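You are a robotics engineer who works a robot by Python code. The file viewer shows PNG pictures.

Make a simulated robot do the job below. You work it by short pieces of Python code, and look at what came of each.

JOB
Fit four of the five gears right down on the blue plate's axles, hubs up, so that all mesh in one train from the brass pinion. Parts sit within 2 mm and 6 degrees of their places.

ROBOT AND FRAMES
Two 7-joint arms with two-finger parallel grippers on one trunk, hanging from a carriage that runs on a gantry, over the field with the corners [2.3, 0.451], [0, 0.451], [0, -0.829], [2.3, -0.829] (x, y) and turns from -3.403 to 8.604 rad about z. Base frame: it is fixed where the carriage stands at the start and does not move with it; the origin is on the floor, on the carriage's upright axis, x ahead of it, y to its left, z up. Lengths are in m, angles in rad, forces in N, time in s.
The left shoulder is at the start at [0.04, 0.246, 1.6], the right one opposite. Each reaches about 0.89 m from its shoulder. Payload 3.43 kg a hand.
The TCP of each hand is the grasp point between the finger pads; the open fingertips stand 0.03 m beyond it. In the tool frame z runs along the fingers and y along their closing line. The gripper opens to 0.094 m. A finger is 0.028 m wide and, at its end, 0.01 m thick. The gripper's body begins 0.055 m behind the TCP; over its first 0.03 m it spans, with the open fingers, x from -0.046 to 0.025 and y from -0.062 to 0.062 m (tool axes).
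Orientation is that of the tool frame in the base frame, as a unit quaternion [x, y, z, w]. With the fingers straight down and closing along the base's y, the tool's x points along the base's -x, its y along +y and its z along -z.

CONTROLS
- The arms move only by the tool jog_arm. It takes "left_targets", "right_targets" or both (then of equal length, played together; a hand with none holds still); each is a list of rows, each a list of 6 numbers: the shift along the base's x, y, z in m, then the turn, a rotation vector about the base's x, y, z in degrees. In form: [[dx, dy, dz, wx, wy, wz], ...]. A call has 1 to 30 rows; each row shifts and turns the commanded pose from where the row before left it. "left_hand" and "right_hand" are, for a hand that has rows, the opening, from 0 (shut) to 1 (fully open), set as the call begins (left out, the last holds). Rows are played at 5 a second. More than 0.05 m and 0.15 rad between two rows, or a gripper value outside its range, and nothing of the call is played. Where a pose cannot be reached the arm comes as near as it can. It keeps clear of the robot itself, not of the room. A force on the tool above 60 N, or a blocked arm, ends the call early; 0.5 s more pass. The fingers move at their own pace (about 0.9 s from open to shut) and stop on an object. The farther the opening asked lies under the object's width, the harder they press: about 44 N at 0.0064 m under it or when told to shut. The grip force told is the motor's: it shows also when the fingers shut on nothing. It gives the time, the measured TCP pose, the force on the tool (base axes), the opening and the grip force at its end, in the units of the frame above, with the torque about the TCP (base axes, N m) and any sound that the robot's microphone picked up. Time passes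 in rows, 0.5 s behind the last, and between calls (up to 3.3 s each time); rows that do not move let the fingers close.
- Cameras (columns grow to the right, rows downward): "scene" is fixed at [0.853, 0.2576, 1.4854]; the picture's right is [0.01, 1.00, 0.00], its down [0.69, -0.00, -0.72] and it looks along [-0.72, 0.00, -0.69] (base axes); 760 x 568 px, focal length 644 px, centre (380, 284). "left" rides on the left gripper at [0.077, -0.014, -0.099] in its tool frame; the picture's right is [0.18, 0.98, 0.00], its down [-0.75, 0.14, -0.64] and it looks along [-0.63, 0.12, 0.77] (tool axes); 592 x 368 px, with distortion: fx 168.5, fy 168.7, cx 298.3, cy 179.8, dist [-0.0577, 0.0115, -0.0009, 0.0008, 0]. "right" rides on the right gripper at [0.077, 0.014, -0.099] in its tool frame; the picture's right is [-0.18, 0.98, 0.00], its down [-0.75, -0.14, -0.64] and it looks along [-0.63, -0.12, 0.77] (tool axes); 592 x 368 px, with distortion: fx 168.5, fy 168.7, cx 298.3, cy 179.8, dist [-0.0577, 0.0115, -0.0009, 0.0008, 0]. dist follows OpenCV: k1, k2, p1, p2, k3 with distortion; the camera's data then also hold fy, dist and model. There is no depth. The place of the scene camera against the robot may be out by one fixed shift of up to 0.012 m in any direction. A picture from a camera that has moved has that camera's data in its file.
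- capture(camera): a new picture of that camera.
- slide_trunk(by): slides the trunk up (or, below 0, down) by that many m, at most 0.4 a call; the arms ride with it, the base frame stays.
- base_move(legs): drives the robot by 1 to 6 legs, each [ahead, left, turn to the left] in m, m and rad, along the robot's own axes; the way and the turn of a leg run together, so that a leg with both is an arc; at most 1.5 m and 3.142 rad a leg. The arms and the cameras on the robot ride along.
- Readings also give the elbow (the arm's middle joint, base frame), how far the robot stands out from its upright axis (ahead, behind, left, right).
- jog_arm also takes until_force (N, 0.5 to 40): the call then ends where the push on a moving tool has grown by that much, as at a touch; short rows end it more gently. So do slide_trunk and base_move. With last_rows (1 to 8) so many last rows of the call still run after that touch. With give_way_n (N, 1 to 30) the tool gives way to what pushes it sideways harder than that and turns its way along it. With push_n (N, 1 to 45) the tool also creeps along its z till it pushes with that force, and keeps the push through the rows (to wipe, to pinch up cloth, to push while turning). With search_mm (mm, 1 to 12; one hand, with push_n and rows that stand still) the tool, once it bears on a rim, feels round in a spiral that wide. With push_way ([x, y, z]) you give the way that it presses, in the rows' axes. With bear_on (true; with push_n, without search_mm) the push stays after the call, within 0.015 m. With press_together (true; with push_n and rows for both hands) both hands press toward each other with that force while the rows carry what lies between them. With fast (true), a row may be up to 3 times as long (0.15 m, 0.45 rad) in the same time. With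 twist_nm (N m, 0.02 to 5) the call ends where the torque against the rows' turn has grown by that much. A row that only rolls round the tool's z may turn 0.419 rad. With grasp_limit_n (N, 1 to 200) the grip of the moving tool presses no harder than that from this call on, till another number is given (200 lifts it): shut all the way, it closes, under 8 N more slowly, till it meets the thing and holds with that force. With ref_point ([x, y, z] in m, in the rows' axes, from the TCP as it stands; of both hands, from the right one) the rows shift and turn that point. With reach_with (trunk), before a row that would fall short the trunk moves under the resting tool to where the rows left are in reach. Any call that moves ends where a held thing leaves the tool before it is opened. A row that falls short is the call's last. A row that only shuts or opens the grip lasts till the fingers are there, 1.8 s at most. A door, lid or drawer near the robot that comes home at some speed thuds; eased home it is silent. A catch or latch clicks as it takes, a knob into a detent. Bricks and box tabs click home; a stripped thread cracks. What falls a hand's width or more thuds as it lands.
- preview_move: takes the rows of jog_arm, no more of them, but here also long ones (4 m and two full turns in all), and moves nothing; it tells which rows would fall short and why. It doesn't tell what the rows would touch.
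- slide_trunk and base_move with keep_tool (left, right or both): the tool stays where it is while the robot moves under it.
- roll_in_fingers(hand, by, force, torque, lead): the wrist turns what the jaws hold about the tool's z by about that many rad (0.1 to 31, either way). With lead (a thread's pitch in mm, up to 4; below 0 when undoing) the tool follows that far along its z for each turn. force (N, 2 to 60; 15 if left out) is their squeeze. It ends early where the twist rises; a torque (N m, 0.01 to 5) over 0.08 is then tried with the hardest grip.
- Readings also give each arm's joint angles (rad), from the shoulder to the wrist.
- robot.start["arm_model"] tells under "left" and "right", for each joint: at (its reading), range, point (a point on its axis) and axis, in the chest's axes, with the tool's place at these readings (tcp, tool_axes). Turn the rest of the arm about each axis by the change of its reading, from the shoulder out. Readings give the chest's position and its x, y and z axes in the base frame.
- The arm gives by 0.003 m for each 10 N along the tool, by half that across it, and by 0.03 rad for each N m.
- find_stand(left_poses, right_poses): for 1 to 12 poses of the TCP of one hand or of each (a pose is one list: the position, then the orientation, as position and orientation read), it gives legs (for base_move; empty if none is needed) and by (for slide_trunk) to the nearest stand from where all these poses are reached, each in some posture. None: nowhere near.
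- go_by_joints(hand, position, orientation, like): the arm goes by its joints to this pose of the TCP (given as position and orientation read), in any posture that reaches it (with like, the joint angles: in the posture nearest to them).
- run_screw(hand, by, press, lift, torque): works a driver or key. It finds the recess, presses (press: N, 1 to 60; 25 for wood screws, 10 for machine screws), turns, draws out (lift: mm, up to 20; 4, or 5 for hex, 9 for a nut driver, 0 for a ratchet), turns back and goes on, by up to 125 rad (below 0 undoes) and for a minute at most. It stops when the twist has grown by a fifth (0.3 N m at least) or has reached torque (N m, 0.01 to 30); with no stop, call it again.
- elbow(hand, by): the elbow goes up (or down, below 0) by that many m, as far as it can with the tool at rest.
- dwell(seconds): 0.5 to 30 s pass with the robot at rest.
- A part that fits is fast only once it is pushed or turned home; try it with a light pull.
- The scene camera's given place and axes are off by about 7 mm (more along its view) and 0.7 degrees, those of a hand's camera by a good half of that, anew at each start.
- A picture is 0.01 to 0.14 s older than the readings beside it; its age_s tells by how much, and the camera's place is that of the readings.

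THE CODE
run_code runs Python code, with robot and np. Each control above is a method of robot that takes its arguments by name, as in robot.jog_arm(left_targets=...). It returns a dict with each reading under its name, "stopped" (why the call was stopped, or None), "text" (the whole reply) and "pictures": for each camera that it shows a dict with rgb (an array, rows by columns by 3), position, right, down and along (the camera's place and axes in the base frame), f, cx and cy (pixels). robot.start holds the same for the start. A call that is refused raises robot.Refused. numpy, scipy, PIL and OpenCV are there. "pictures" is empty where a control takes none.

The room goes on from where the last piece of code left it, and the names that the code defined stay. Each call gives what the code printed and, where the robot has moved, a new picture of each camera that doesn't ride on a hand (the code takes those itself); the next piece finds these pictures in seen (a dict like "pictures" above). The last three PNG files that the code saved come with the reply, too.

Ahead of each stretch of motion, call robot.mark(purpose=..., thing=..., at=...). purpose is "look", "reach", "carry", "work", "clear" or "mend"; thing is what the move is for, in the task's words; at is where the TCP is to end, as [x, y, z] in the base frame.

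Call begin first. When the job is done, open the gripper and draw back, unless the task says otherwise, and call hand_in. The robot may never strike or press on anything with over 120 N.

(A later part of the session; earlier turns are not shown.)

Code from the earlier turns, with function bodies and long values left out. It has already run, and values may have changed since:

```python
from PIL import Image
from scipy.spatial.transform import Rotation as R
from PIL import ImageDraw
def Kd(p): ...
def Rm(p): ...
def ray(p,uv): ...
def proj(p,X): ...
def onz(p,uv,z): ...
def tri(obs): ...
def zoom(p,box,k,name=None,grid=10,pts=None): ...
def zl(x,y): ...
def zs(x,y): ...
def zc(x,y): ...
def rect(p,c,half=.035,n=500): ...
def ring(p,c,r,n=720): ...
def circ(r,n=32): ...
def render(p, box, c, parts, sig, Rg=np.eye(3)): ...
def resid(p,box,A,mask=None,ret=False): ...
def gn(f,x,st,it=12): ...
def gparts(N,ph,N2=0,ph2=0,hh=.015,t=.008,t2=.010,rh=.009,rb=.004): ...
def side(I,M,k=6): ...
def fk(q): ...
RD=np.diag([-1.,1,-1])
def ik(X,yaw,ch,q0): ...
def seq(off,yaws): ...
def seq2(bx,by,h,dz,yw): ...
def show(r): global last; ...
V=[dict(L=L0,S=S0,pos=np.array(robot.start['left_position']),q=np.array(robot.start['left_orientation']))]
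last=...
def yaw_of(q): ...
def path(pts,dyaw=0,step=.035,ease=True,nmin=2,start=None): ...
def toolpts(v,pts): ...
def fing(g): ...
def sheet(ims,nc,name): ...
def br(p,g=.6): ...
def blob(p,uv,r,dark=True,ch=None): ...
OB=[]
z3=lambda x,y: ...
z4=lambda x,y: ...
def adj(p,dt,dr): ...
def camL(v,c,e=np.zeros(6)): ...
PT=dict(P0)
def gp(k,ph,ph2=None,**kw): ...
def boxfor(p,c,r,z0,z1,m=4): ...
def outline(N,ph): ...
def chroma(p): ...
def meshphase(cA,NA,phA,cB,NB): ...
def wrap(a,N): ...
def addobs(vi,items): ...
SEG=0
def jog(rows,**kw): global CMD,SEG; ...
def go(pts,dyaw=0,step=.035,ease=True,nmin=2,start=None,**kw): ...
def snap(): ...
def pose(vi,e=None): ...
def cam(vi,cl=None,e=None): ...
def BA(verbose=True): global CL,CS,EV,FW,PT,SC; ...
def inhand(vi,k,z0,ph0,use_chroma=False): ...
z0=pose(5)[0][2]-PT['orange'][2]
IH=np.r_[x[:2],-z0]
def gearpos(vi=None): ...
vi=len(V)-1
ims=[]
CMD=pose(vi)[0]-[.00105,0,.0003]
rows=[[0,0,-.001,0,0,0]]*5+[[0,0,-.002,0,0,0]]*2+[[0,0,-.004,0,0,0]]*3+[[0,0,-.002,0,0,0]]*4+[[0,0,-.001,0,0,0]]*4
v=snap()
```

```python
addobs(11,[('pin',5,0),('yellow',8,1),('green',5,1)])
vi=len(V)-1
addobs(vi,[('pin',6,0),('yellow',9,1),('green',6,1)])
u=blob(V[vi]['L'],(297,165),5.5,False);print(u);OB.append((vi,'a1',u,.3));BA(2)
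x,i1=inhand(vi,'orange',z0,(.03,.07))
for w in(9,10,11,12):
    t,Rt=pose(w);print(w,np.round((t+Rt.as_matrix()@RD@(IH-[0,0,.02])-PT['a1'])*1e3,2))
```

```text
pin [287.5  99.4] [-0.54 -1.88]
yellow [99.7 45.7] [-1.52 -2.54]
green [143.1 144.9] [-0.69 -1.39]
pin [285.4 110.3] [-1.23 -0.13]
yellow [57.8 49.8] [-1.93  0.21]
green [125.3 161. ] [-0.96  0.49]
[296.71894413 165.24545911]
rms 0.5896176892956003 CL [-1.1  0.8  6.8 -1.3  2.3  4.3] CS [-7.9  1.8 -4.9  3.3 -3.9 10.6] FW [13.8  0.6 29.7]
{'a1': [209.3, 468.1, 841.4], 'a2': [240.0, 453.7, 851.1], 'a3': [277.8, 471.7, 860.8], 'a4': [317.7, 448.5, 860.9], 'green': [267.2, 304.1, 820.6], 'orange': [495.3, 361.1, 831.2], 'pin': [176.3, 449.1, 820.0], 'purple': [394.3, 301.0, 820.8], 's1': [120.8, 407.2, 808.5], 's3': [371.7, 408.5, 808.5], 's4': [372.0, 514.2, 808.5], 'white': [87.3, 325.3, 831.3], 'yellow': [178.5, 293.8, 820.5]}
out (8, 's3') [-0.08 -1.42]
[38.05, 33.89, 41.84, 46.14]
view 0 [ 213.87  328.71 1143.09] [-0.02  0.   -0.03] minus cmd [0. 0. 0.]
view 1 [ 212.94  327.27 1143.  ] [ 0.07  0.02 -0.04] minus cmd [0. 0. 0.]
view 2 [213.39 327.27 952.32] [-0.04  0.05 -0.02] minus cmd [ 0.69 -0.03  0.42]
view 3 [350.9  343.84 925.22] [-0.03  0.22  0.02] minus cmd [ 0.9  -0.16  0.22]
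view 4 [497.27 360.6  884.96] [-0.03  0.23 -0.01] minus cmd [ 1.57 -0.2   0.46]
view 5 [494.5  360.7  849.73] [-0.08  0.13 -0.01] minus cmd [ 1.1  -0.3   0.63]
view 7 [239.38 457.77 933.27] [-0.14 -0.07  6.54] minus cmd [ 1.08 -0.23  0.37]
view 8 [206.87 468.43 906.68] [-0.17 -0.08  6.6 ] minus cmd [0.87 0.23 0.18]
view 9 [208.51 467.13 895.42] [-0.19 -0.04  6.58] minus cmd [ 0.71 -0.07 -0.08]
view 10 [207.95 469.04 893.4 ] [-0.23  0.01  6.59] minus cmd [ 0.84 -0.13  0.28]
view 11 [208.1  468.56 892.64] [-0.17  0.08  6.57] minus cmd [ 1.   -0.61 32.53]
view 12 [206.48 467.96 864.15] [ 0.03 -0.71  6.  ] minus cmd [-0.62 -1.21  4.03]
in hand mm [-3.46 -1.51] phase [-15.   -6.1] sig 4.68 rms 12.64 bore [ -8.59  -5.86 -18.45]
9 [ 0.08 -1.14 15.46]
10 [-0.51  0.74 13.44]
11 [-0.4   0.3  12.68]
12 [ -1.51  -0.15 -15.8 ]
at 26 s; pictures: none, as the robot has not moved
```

```python
OFF=np.array([.001,0,.0003])
CMD=pose(vi)[0]-OFF;V[vi]['cmd']=CMD.copy();SEG+=1
def here(): return CMD+OFF
def level(rows,vi=None):
    e=yaw_of(pose(len(V)-1 if vi is None else vi)[1].as_quat());rows=np.array(rows);n=len(rows)
    w=np.ones(n);w[:min(2,n-1)]=0;w/=w.sum();rows[:,3]-=e[0]*w;rows[:,4]-=e[1]*w;return rows.tolist()
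robot.mark(purpose='clear',thing='orange gear',at=[0.2065,0.468,0.895])
r=jog([[0]*6],left_hand=.4)
v=snap()
robot.mark(purpose='reach',thing='white gear',at=[0.0875,0.3253,0.849])
h=here();rows=level(path([[h[0],h[1],.915],[.088,.3255,.905],[.088,.3255,.88]],dyaw=-2,start=h))
print(robot.preview_move(left_targets=rows+[[0,0,-.032,0,0,0]])['text'])
if r['left_finger_gap']>.03:
    r=jog(rows);v2=snap()
    sheet([zoom(v['L'],(240,80,360,200),7),zoom(v2['L'],(240,80,360,200),7),zoom(v['S'],(490,265,574,349),10),zoom(v2['S'],(490,265,574,349),10)],2,'a.png')
```

```text
{'stopped': None, 'clock': 27.2, 'left_position': [0.2052, 0.4681, 0.8645], 'left_orientation': [-0.052, 0.999, 0.0, 0.007], 'left_wrist_force': [-1.1, 0.4, 0.1], 'left_torque': [-0.01, -0.01, 0.04], 'left_finger_gap': 0.0378, 'left_finger_force': 0.0}
['left_mean force: [-0.13, 0.05, 0.01]', 'right_mean force: [0.07, 0.13, 0.01]', "left joints allow a turn about the tool's z of: [4.363, -6.283]"]
every row is in reach
{'stopped': None, 'clock': 29.5, 'left_position': [0.0886, 0.3239, 0.8798], 'left_orientation': [-0.037, 0.999, -0.002, 0.0], 'left_wrist_force': [0.7, -0.2, -0.9], 'left_torque': [-0.02, -0.02, -0.02], 'left_finger_gap': 0.0378, 'left_finger_force': 0.1}
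["left joints allow a turn about the tool's z of: [0.0, -5.236]"]
at 29 s; pictures: scene, a.png
```

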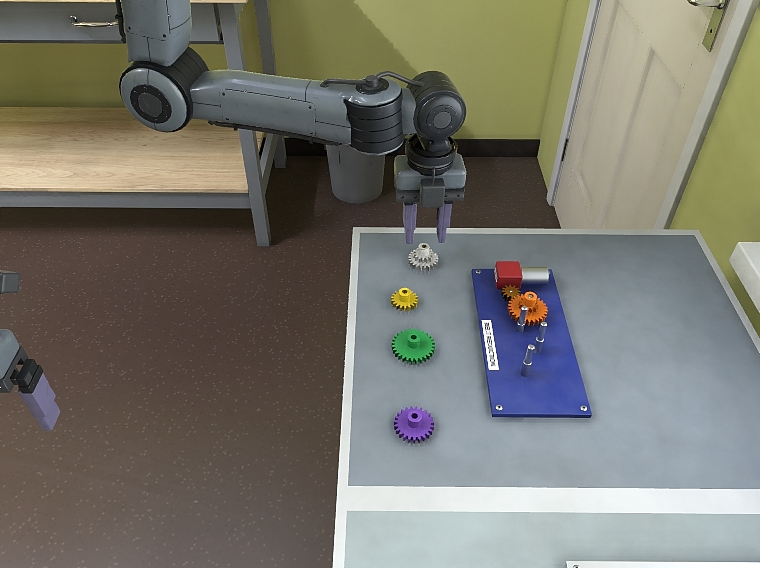

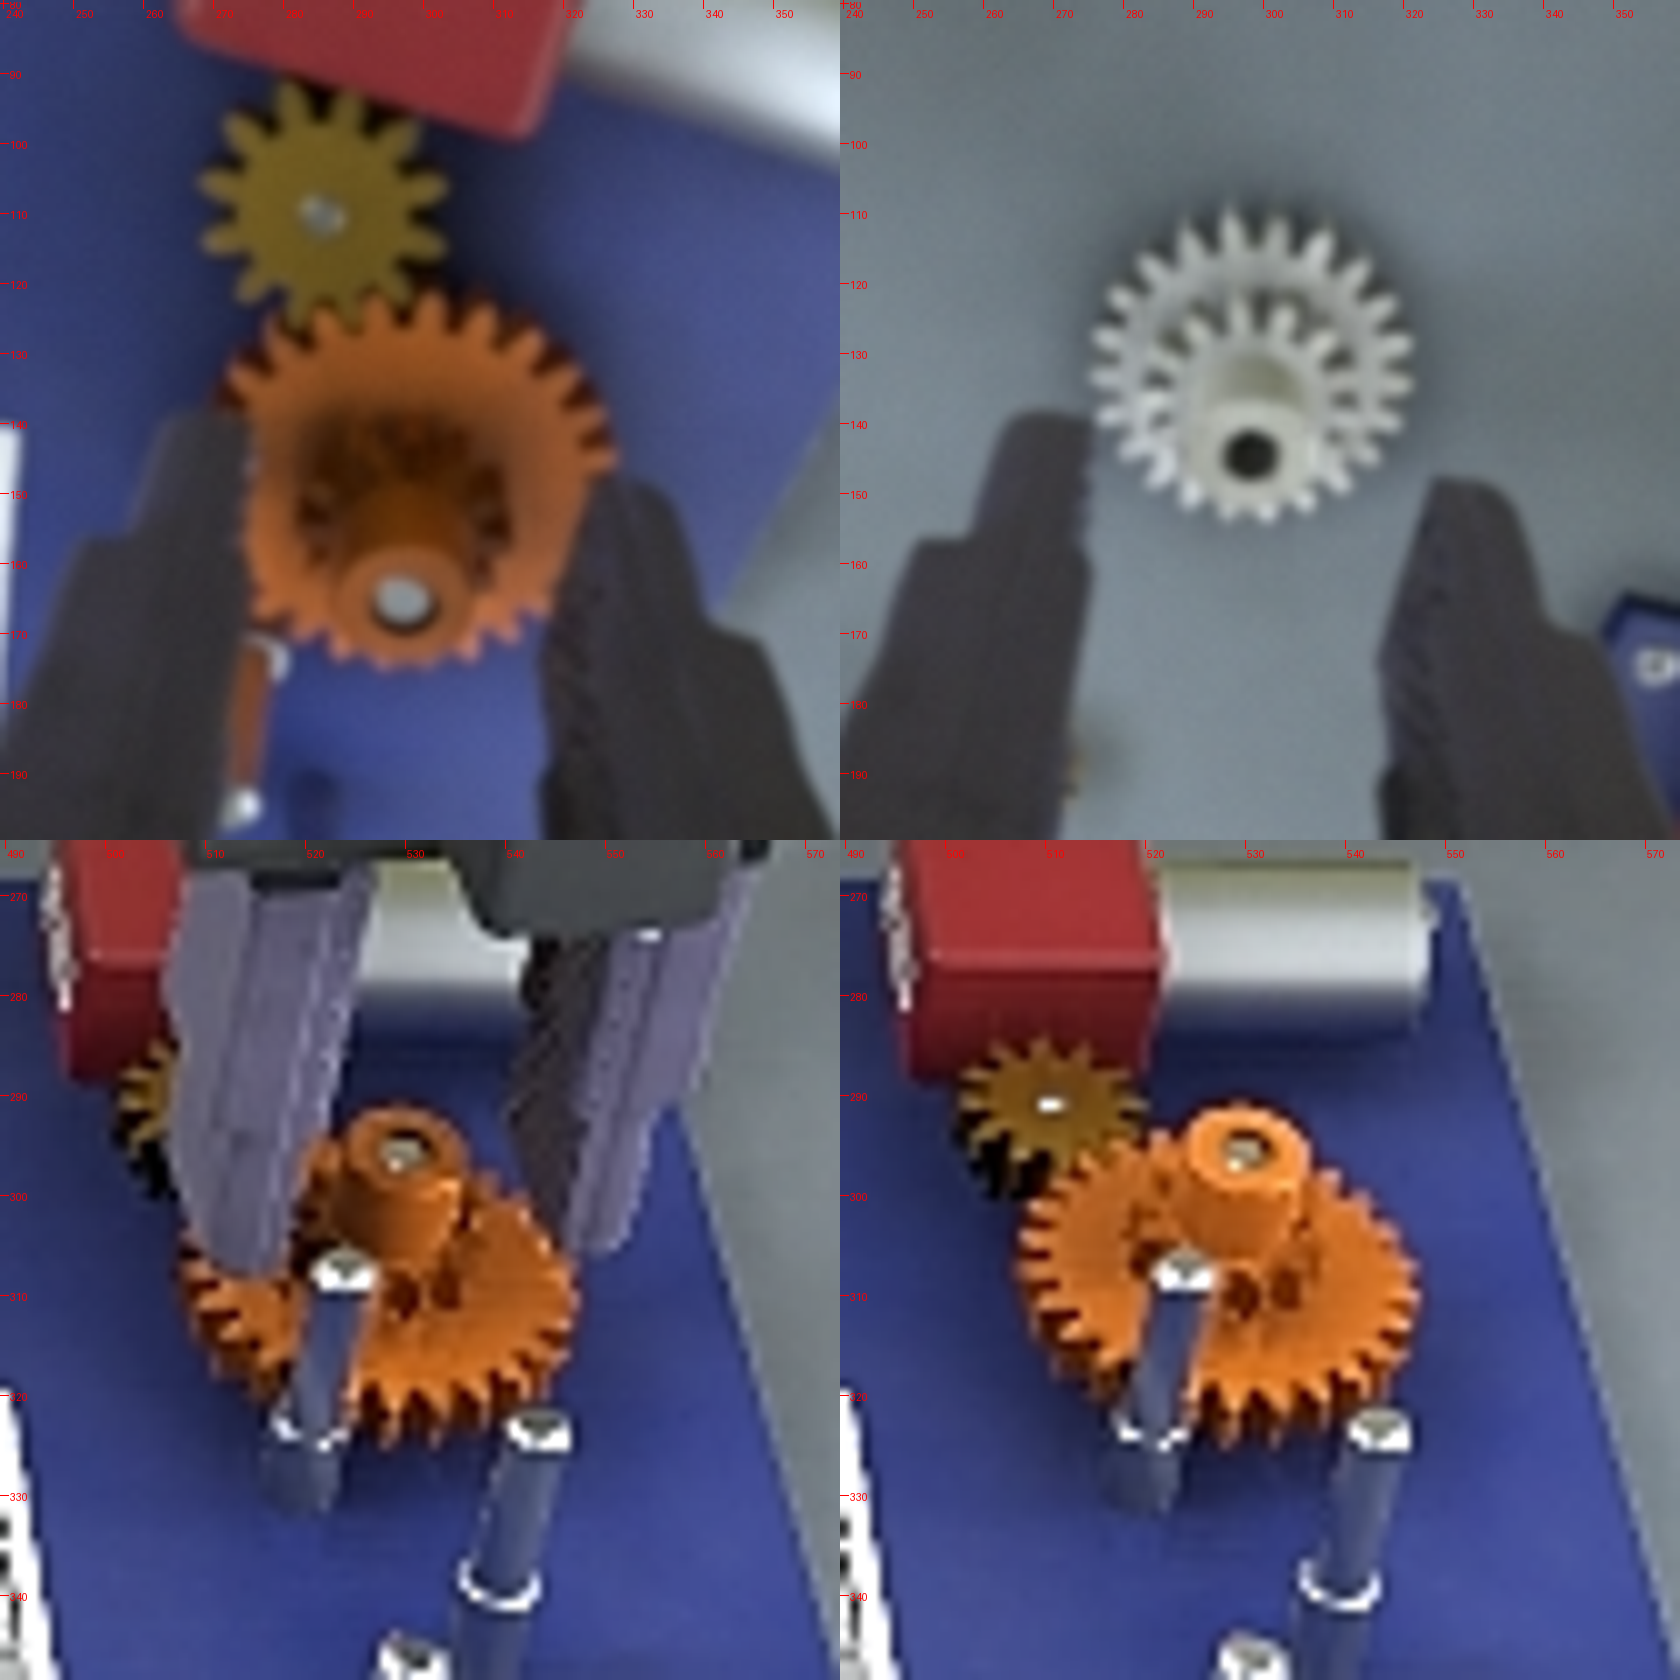

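```python
vi=len(V)-1;print(vi,last['left_joint angles'])
addobs(vi,[('white',6.5,1),('s1',5,0)]);addobs(13,[('pin',6,0),('yellow',9,1),('green',6,1)]);BA()
p=cam(vi);c=PT['white'];box=boxfor(p,c,.024,-.032,-.024,2)
yy,xx=np.mgrid[box[1]:box[3],box[0]:box[2]];m=~(((xx<278)&(yy>136))|((xx>319)&(yy>146)))
for N in(21,22,23):
    print(N,min((round(np.std(resid(p,box,render(p,box,c,gparts(N,f*2*np.pi/N,14,.3,.014,rh=.0085),.9),m)),2),f*2*np.pi/N) for f in np.arange(10)/10))
ph=min((np.std(resid(p,box,render(p,box,c,gp('white',f*2*np.pi/22,.3),.9),m)),f*2*np.pi/22) for f in np.arange(10)/10)[1]
for N in(13,14,15):
    b=min((round(np.std(resid(p,box,render(p,box,c,gparts(22,ph,N,f*2*np.pi/N,.014,rh=.0085),.9),m)),2),f*2*np.pi/N) for f in np.arange(10)/10);print(N,b)
    if N==14:ph2=b[1]
A=lambda x:render(p,box,x[:3],gp('white',x[3],x[4],hh=x[5],t2=x[6]),.9)
x,e=gn(lambda x:resid(p,box,A(x),m),[*c,ph,ph2,.014,.01],[3e-4,3e-4,5e-4,.015,.02,5e-4,5e-4]);print(np.round(x,4),np.degrees(x[3:5]),e);xw=x
ims=[side(*resid(p,box,A(x),m,ret=True),8)]
# orange on its axle
p=cam(13);c=PT['a1']+[0,0,.0005];box=boxfor(p,c,.028,-.032,-.024,2)
yy,xx=np.mgrid[box[1]:box[3],box[0]:box[2]];m=~(((xx<279)&(yy>136))|((xx>316)&(yy>146))|((xx<303)&(yy<128)))
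A=lambda x:render(p,box,x[:3],gp('orange',x[3],x[4]),.9)
x,e=gn(lambda x:resid(p,box,A(x),m),[*c,.145,.15],[3e-4,3e-4,5e-4,.015,.03]);print(np.round(x,4),np.degrees(x[3:5]),e);ims.append(side(*resid(p,box,A(x),m,ret=True),8))
p=dict(SC);p['rgb']=V[vi]['S']['rgb'];box=boxfor(p,c,.028,-.032,-.024,2)
yy,xx=np.mgrid[box[1]:box[3],box[0]:box[2]];m=~(((np.abs(xx-(524-(yy-308)*.22))<4.5)&(yy>304))|((xx<522)&(yy<299))|((xx>538)&(yy>320)))
A=lambda x:render(p,box,np.r_[x[:2],c[2]],gp('orange',x[2],x[3]),.4)
x,e=gn(lambda x:resid(p,box,A(x),m),[*c[:2],.145,.15],[3e-4,3e-4,.015,.03]);print(np.round(x,4),np.degrees(x[2:4]),e);ims.append(side(*resid(p,box,A(x),m,ret=True),12))
sheet(ims,3,'a.png')
```

```text
14 [-0.086, -0.25, 1.36, 1.906, 0.421, -1.655, -1.71]
white [298.2 144.6] [-0.25 -2.21]
s1 [356.4 174.8] [ 0.77 -1.53]
pin [285.5 110.3] [-1.18  0.17]
yellow [57.7 49.8] [-1.89  0.68]
green [125.3 161.1] [-0.94  0.7 ]
rms 0.6086395933993605 CL [-1.2  0.8  6.7 -1.2  3.1  4.6] CS [-7.4  1.9 -4.4  3.  -3.8 10.9] FW [13.8  0.6 29.7]
{'a1': [209.1, 468.0, 841.4], 'a2': [239.8, 453.7, 851.0], 'a3': [277.7, 471.7, 860.7], 'a4': [317.6, 448.4, 860.8], 'green': [267.1, 303.9, 820.5], 'orange': [495.4, 361.1, 830.9], 'pin': [176.1, 449.1, 819.8], 'purple': [394.2, 300.8, 820.7], 's1': [120.3, 407.6, 808.2], 's3': [371.6, 408.4, 808.2], 's4': [371.9, 514.2, 808.2], 'white': [86.8, 325.0, 830.9], 'yellow': [178.3, 293.6, 820.5]}
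out (8, 's3') [-0.06 -1.47]
[38.09, 33.91, 41.88, 46.17]
view 14 [ 89.09 325.03 879.81] [-0.22 -0.01  4.17] minus cmd [ 2.09 -0.47  0.11]
21 (np.float64(15.32), np.float64(0.23935944027350806))
22 (np.float64(12.49), np.float64(0.08567979964335799))
23 (np.float64(16.34), np.float64(0.08195459096321199))
13 (np.float64(13.02), np.float64(0.3866575573648976))
14 (np.float64(10.75), np.float64(0.35903916041026207))
15 (np.float64(12.97), np.float64(0.16755160819145562))
[0.0861 0.3247 0.8322 0.0867 0.3751 0.0139 0.0095] [ 4.96740939 21.49008876] 10.384813674664509
[0.2077 0.4677 0.8436 0.1381 0.1496] [7.91338871 8.57298717] 10.44430224109799
[0.2074 0.4689 0.1603 0.1957] [ 9.18647169 11.21451705] 16.34088220863818
at 29 s; pictures: a.png
```

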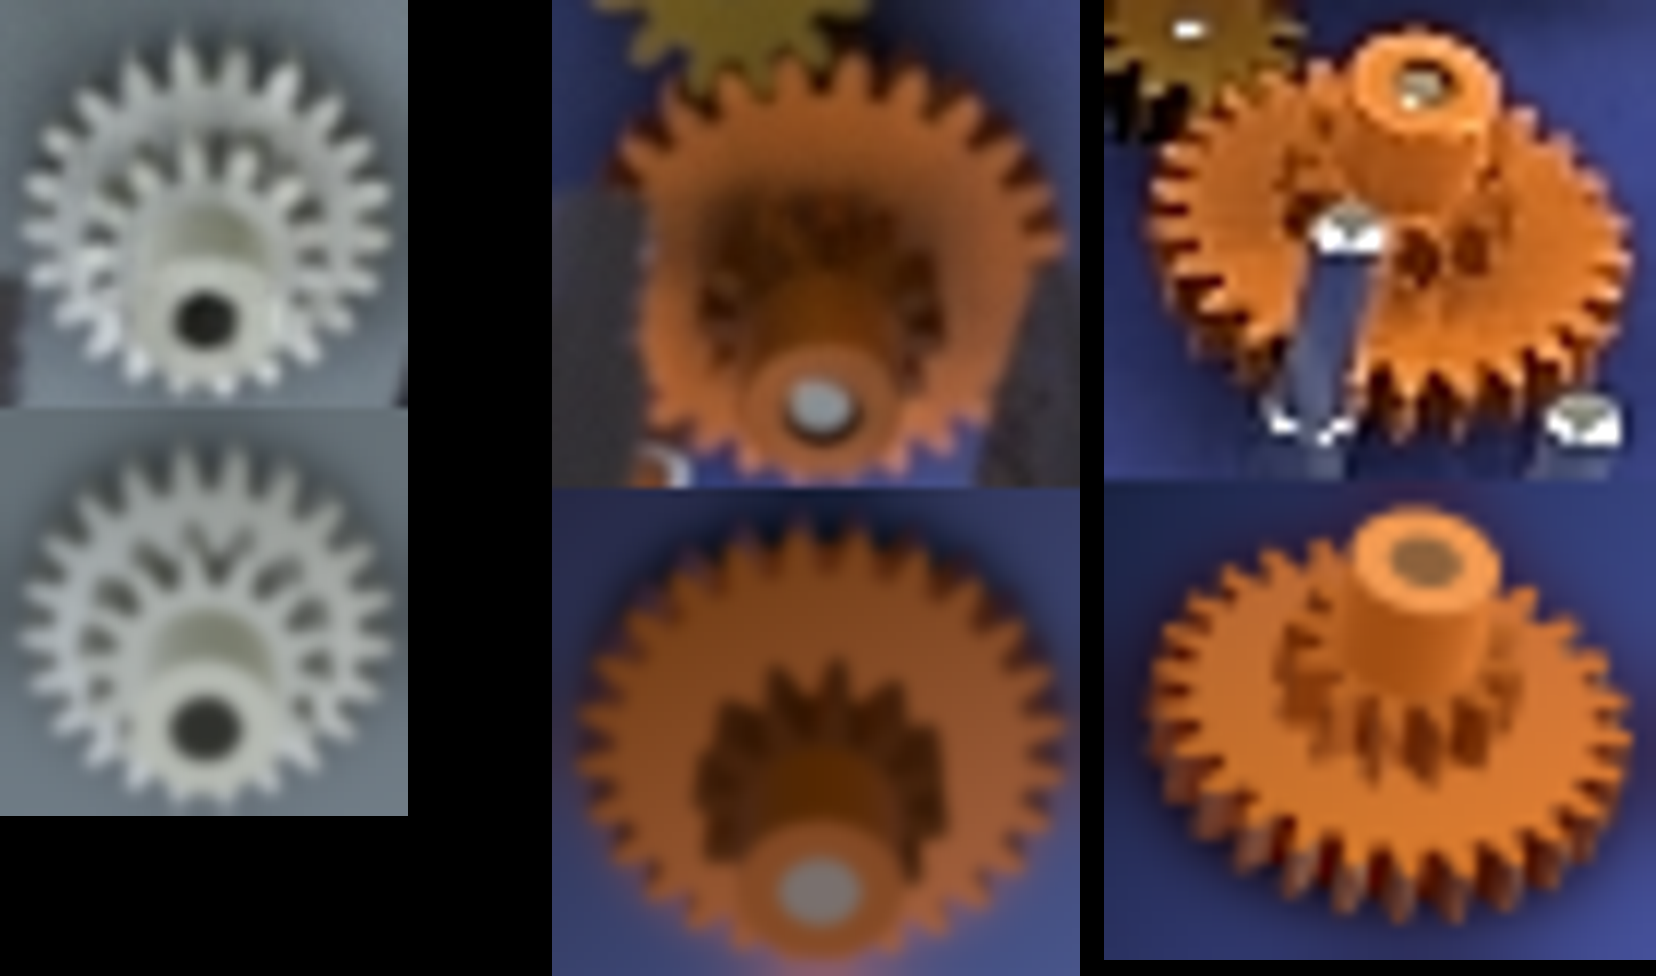

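```python
t=pose(vi)[0]
r=go([[.0874,.3249,.849]],step=.012,until_force=5,start=t)
if not r['stopped']:
    v=snap()
    r=jog([[0]*6],left_hand=0)
    v2=snap()
    sheet([zoom(v['L'],(240,100,360,210),7),zoom(v2['L'],(240,100,360,210),7)],2,'a.png')
    addobs(15,[('white',7.5,1)]);BA()
    z0=pose(15)[0][2]-PT['white'][2]
    x,i1=inhand(16,'white',z0,(.014,.3));i1.save('b.png')
    print(np.degrees(meshphase(PT['a1'],12,np.radians(10),PT['a2'],22)))
```

```text
{'stopped': None, 'clock': 31.1, 'left_position': [0.0874, 0.3246, 0.8482], 'left_orientation': [-0.037, 0.999, -0.003, 0.0], 'left_wrist_force': [-0.2, -0.5, 0.9], 'left_torque': [0.01, -0.01, -0.03], 'left_finger_gap': 0.0378, 'left_finger_force': 0.2}
["left joints allow a turn about the tool's z of: [0.0, -5.585]"]
{'stopped': None, 'clock': 32.0, 'left_position': [0.0874, 0.3246, 0.848], 'left_orientation': [-0.037, 0.999, -0.003, 0.0], 'left_wrist_force': [0.4, -0.1, 0.0], 'left_torque': [-0.01, -0.02, 0.0], 'left_finger_gap': 0.0148, 'left_finger_force': 44.3}
['left_mean force: [0.04, -0.18, -0.2]', 'right_mean force: [-0.21, -0.03, -0.01]', "left joints allow a turn about the tool's z of: [0.0, -5.585]"]
white [297.3 165.4] [-0.9  -0.94]
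rms 0.6159646008475628 CL [-1.1  0.9  6.6 -0.5  3.2  4.2] CS [-7.1  2.4 -4.1  2.4 -3.8 11.4] FW [13.8  0.6 29.7]
{'a1': [209.0, 468.0, 841.3], 'a2': [239.8, 453.6, 850.9], 'a3': [277.6, 471.6, 860.6], 'a4': [317.5, 448.4, 860.7], 'green': [267.1, 303.8, 820.6], 'orange': [495.4, 361.1, 830.8], 'pin': [176.0, 449.0, 819.7], 'purple': [394.3, 300.7, 820.7], 's1': [120.1, 407.4, 808.0], 's3': [371.6, 408.4, 808.1], 's4': [371.8, 514.2, 808.1], 'white': [86.7, 324.6, 830.8], 'yellow': [178.3, 293.4, 820.5]}
out (8, 's3') [-0.05 -1.53]
[38.1, 33.92, 41.89, 46.18]
view 16 [ 86.85 324.73 849.01] [-0.35 -0.    4.13] minus cmd [ 1.54 -0.64  0.12]
in hand mm [-0.15  0.12] phase [ 0.7 13.1] sig 0.82 rms 7.29 bore [ -0.3    0.14 -18.28]
13.096540475662493
at 32 s; pictures: scene, a.png, b.png
```

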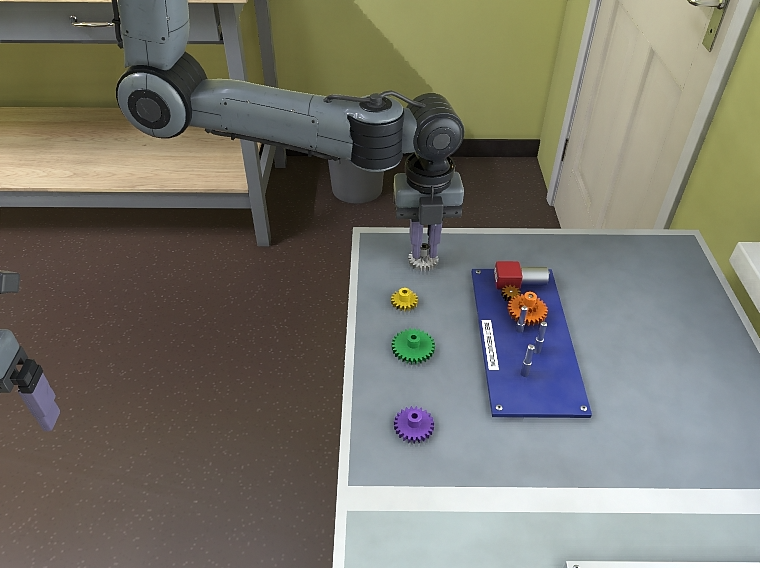

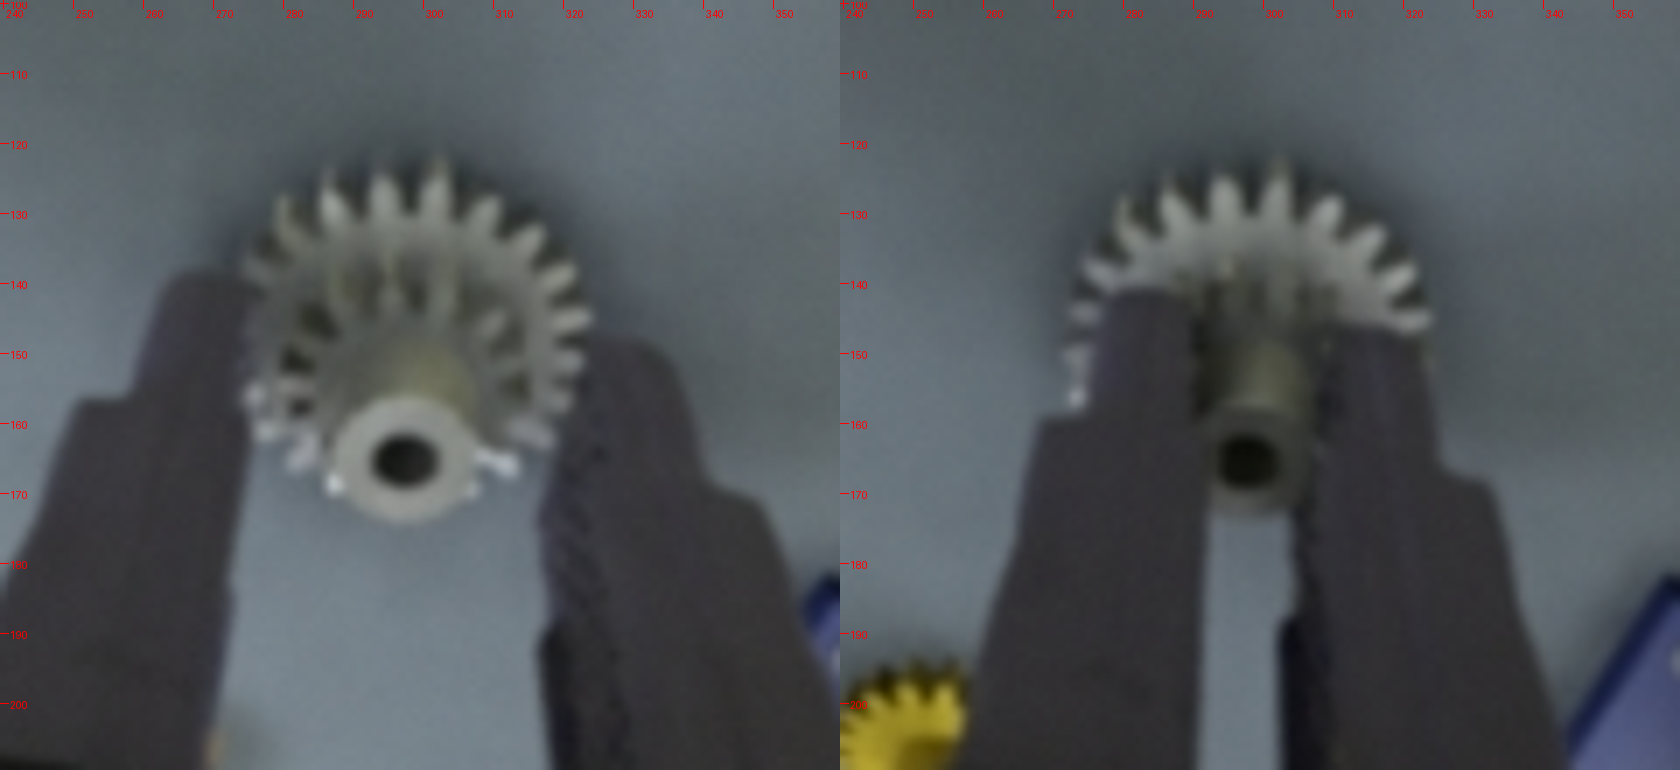

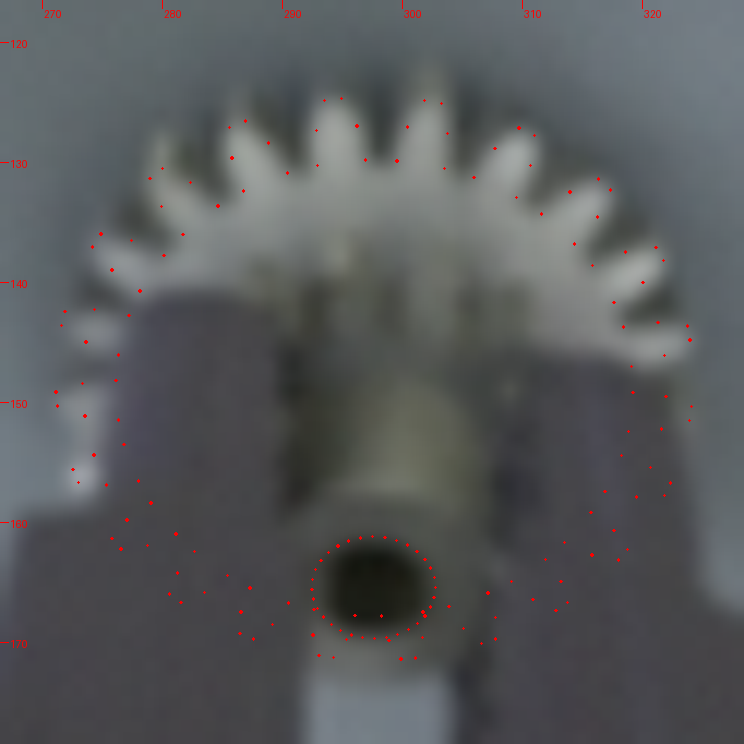

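```python
IH=np.r_[x[:2],-z0];t=pose(16)[0]
robot.mark(purpose='carry',thing='white gear',at=[0.239,0.4532,0.873])
rows=level(path([[t[0],t[1],.925],[.2393,.4529,.935],[.2393,.4529,.912]],dyaw=8.3,start=t))
pv=robot.preview_move(left_targets=rows+[[0,0,-.04,0,0,0]])['text'];print(pv)
if pv.startswith('every'):
    r=jog(rows);v=snap();vi=len(V)-1
    addobs(vi,[('pin',5,0),('yellow',8,1),('green',6,1),('purple',3,1),('s3',4.5,0)]);BA()
    x,i1=inhand(vi,'white',z0,(.014,.3));IH=np.r_[x[:2],-z0]
    print(np.round((gearpos()-PT['a2'])*1e3,2))
    sheet([zoom(v['L'],(230,30,390,190),6),zoom(v['S'],(485,260,575,350),10)],2,'a.png')
```

```text
every row is in reach
{'stopped': None, 'clock': 34.7, 'left_position': [0.2389, 0.4526, 0.9126], 'left_orientation': [-0.107, 0.994, 0.004, 0.002], 'left_wrist_force': [0.0, 0.1, 0.1], 'left_torque': [-0.02, 0.01, 0.02], 'left_finger_gap': 0.0148, 'left_finger_force': 43.8}
["left joints allow a turn about the tool's z of: [3.142, -5.061]"]
pin [319.8  66.5] [0.   0.78]
yellow out
green [156.4 102. ] [0.77 0.54]
purple [164.1 185.2] [0.53 0.46]
s3 [239.  191.9] [-0.68  2.88]
rms 0.699699618175213 CL [-1.1  0.8  6.5 -1.5  3.5  4.5] CS [-6.7  1.9 -4.7  3.5 -3.  11.4] FW [13.8  0.6 29.7]
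{'a1': [209.0, 468.0, 841.5], 'a2': [239.7, 453.7, 851.2], 'a3': [277.6, 471.7, 860.9], 'a4': [317.5, 448.4, 860.9], 'green': [267.0, 303.9, 820.5], 'orange': [495.4, 361.1, 830.9], 'pin': [175.9, 449.1, 820.0], 'purple': [394.4, 300.9, 820.7], 's1': [120.0, 407.4, 808.8], 's3': [372.6, 408.1, 808.9], 's4': [371.9, 514.1, 808.9], 'white': [86.6, 324.8, 830.9], 'yellow': [178.2, 293.5, 820.5]}
out (17, 's3') [ 0.43 -1.95]
[38.14, 33.94, 41.9, 46.2]
view 17 [239.27 452.61 911.27] [ 0.4  -0.19 12.19] minus cmd [ 1.51 -0.93 -0.62]
in hand mm [0.1  0.02] phase [0.4 7.3] sig 0.77 rms 16.37 bore [ -0.22   0.09 -18.28]
[-0.32 -0.92 41.82]
at 35 s; pictures: scene, a.png
```

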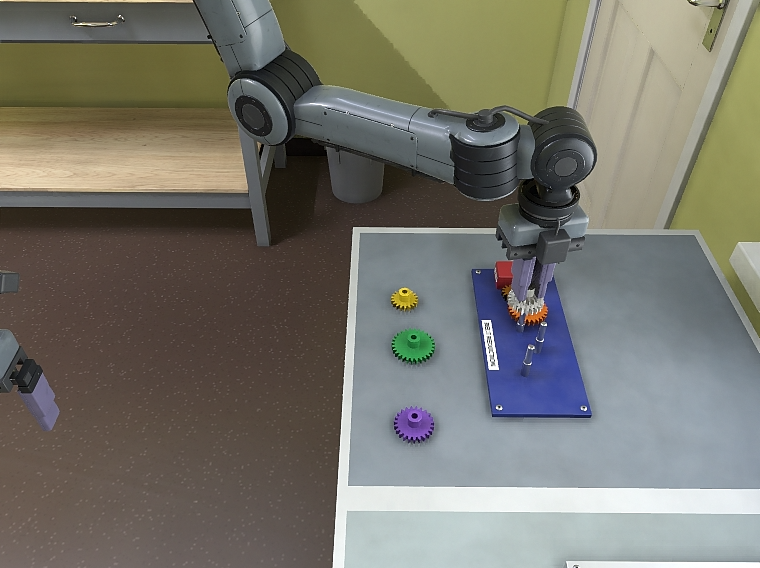

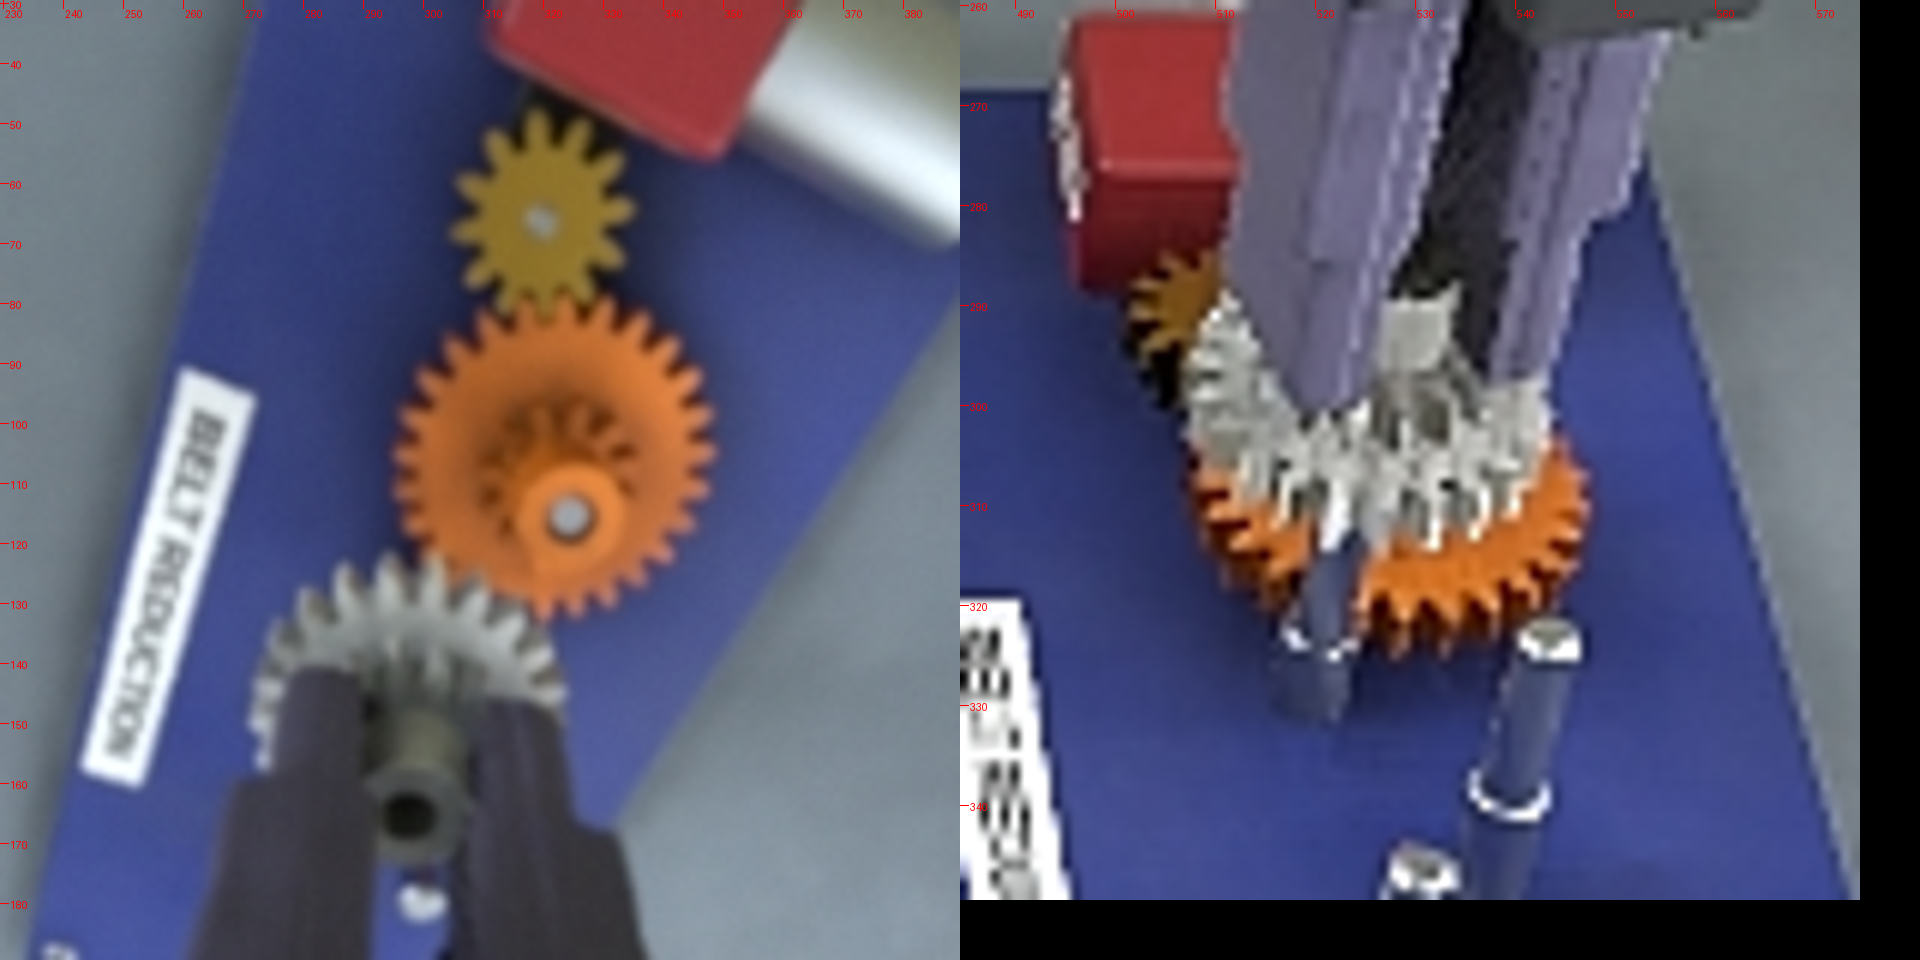

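```python
OB[:]=[o for o in OB if o[:2] not in((17,'s3'),(8,'s3'),(7,'s3'))]
addobs(vi,[('a1',5,0)]);BA()
p=cam(vi);c=PT['a1']+[0,0,.001];box=boxfor(p,c,.028,-.032,-.024,2)
yy,xx=np.mgrid[box[1]:box[3],box[0]:box[2]];m=~((np.hypot(xx-298,yy-148)<30)|(np.hypot(xx-319,yy-66)<19))
A=lambda x:render(p,box,np.r_[x[:2],c[2]],gp('orange',x[2],x[3]),.9)
xo,e=gn(lambda x:resid(p,box,A(x),m),[*c[:2],.145,.15],[3e-4,3e-4,.015,.03]);print(np.round(xo,4),np.degrees(xo[2:4]),e)
im=rect(p,np.r_[xo[:2],c[2]-.014],.02,600);d=Image.fromarray(im);dd=ImageDraw.Draw(d)
dd.line([(300+q[1]*15000,300+q[0]*15000) for q in outline(12,xo[3])],fill='white')
sheet([side(*resid(p,box,A(xo),m,ret=True),6),Image.fromarray(im),d],3,'a.png')
t,Rt=pose(vi);print(np.round((t+Rt.as_matrix()@RD@(IH-[0,0,.03])-PT['a2'])*1e3,2),np.round((t+R.from_euler('z',12.4,degrees=True).apply(IH)-PT['a2'])*1e3,2))
print(np.degrees(meshphase(PT['a1'],12,xo[3],PT['a2'],22)))
```

```text
a1 [324.4 115.4] [0.17 0.64]
rms 0.6066594518732942 CL [-1.1  0.9  6.6 -0.5  3.   4.2] CS [-6.9  2.4 -4.3  2.5 -3.5 11.4] FW [13.8  0.6 29.7]
{'a1': [209.1, 468.1, 841.4], 'a2': [239.8, 453.6, 851.0], 'a3': [277.6, 471.6, 860.7], 'a4': [317.5, 448.4, 860.7], 'green': [267.1, 303.8, 820.7], 'orange': [495.5, 361.1, 830.8], 'pin': [176.0, 449.0, 819.8], 'purple': [394.5, 300.8, 820.9], 's1': [120.2, 407.5, 807.8], 's3': [371.2, 408.5, 807.8], 's4': [371.8, 514.4, 807.8], 'white': [86.6, 324.7, 830.8], 'yellow': [178.3, 293.5, 820.6]}
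[38.15, 33.92, 41.89, 46.19]
view 17 [239.36 452.52 911.33] [ 0.4  -0.2  12.18] minus cmd [ 1.6  -1.03 -0.55]
[0.209  0.4683 0.1616 0.1971] [ 9.25778894 11.29567762] 9.61537083724698
[-0.17 -0.73 12.04] [-0.3  -1.08 42.04]
12.23723624428333
at 35 s; pictures: a.png
```

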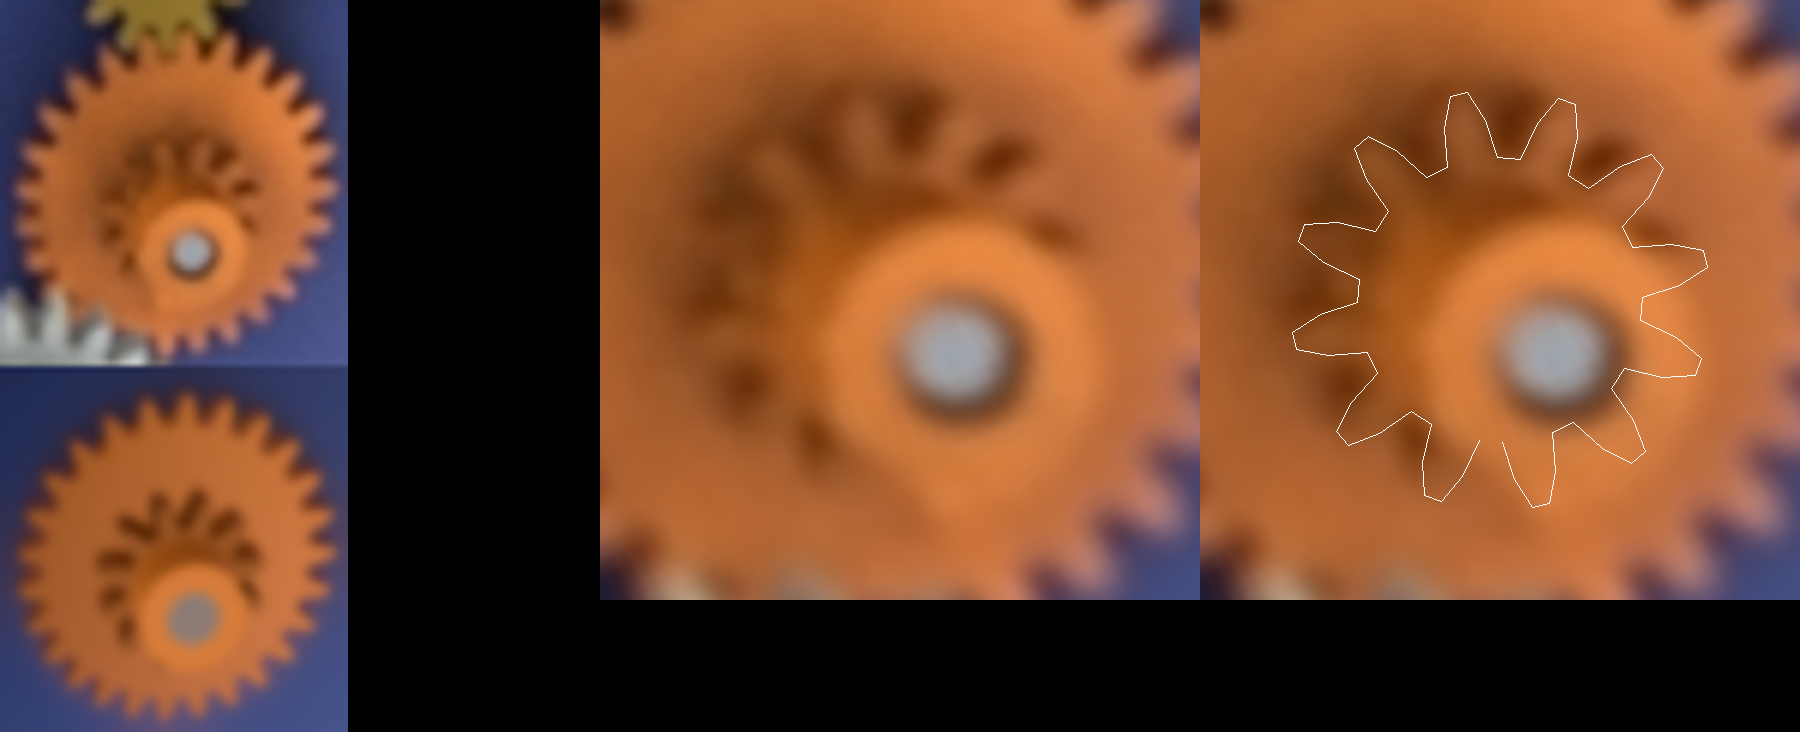

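```python
rows=[[-.00085,.0008,-.003,-.35,.15,-.4],[0,0,-.003,0,0,0]]+[[0,0,-.002,0,0,0]]*4+[[0,0,-.004,0,0,0]]*3+[[0,0,-.002,0,0,0]]*5+[[0,0,-.001,0,0,0]]*4
r=jog(rows,until_force=8)
v=snap()
sheet([zoom(v['L'],(240,70,360,190),7),zoom(v['S'],(490,265,580,355),10)],2,'a.png')
```

```text
{'stopped': None, 'clock': 38.5, 'left_position': [0.2391, 0.4542, 0.8728], 'left_orientation': [-0.105, 0.995, 0.0, -0.002], 'left_wrist_force': [2.6, 0.7, 0.3], 'left_torque': [0.0, -0.07, -0.02], 'left_finger_gap': 0.0148, 'left_finger_force': 44.2}
["left joints allow a turn about the tool's z of: [4.538, -6.283]"]
at 39 s; pictures: scene, a.png
```

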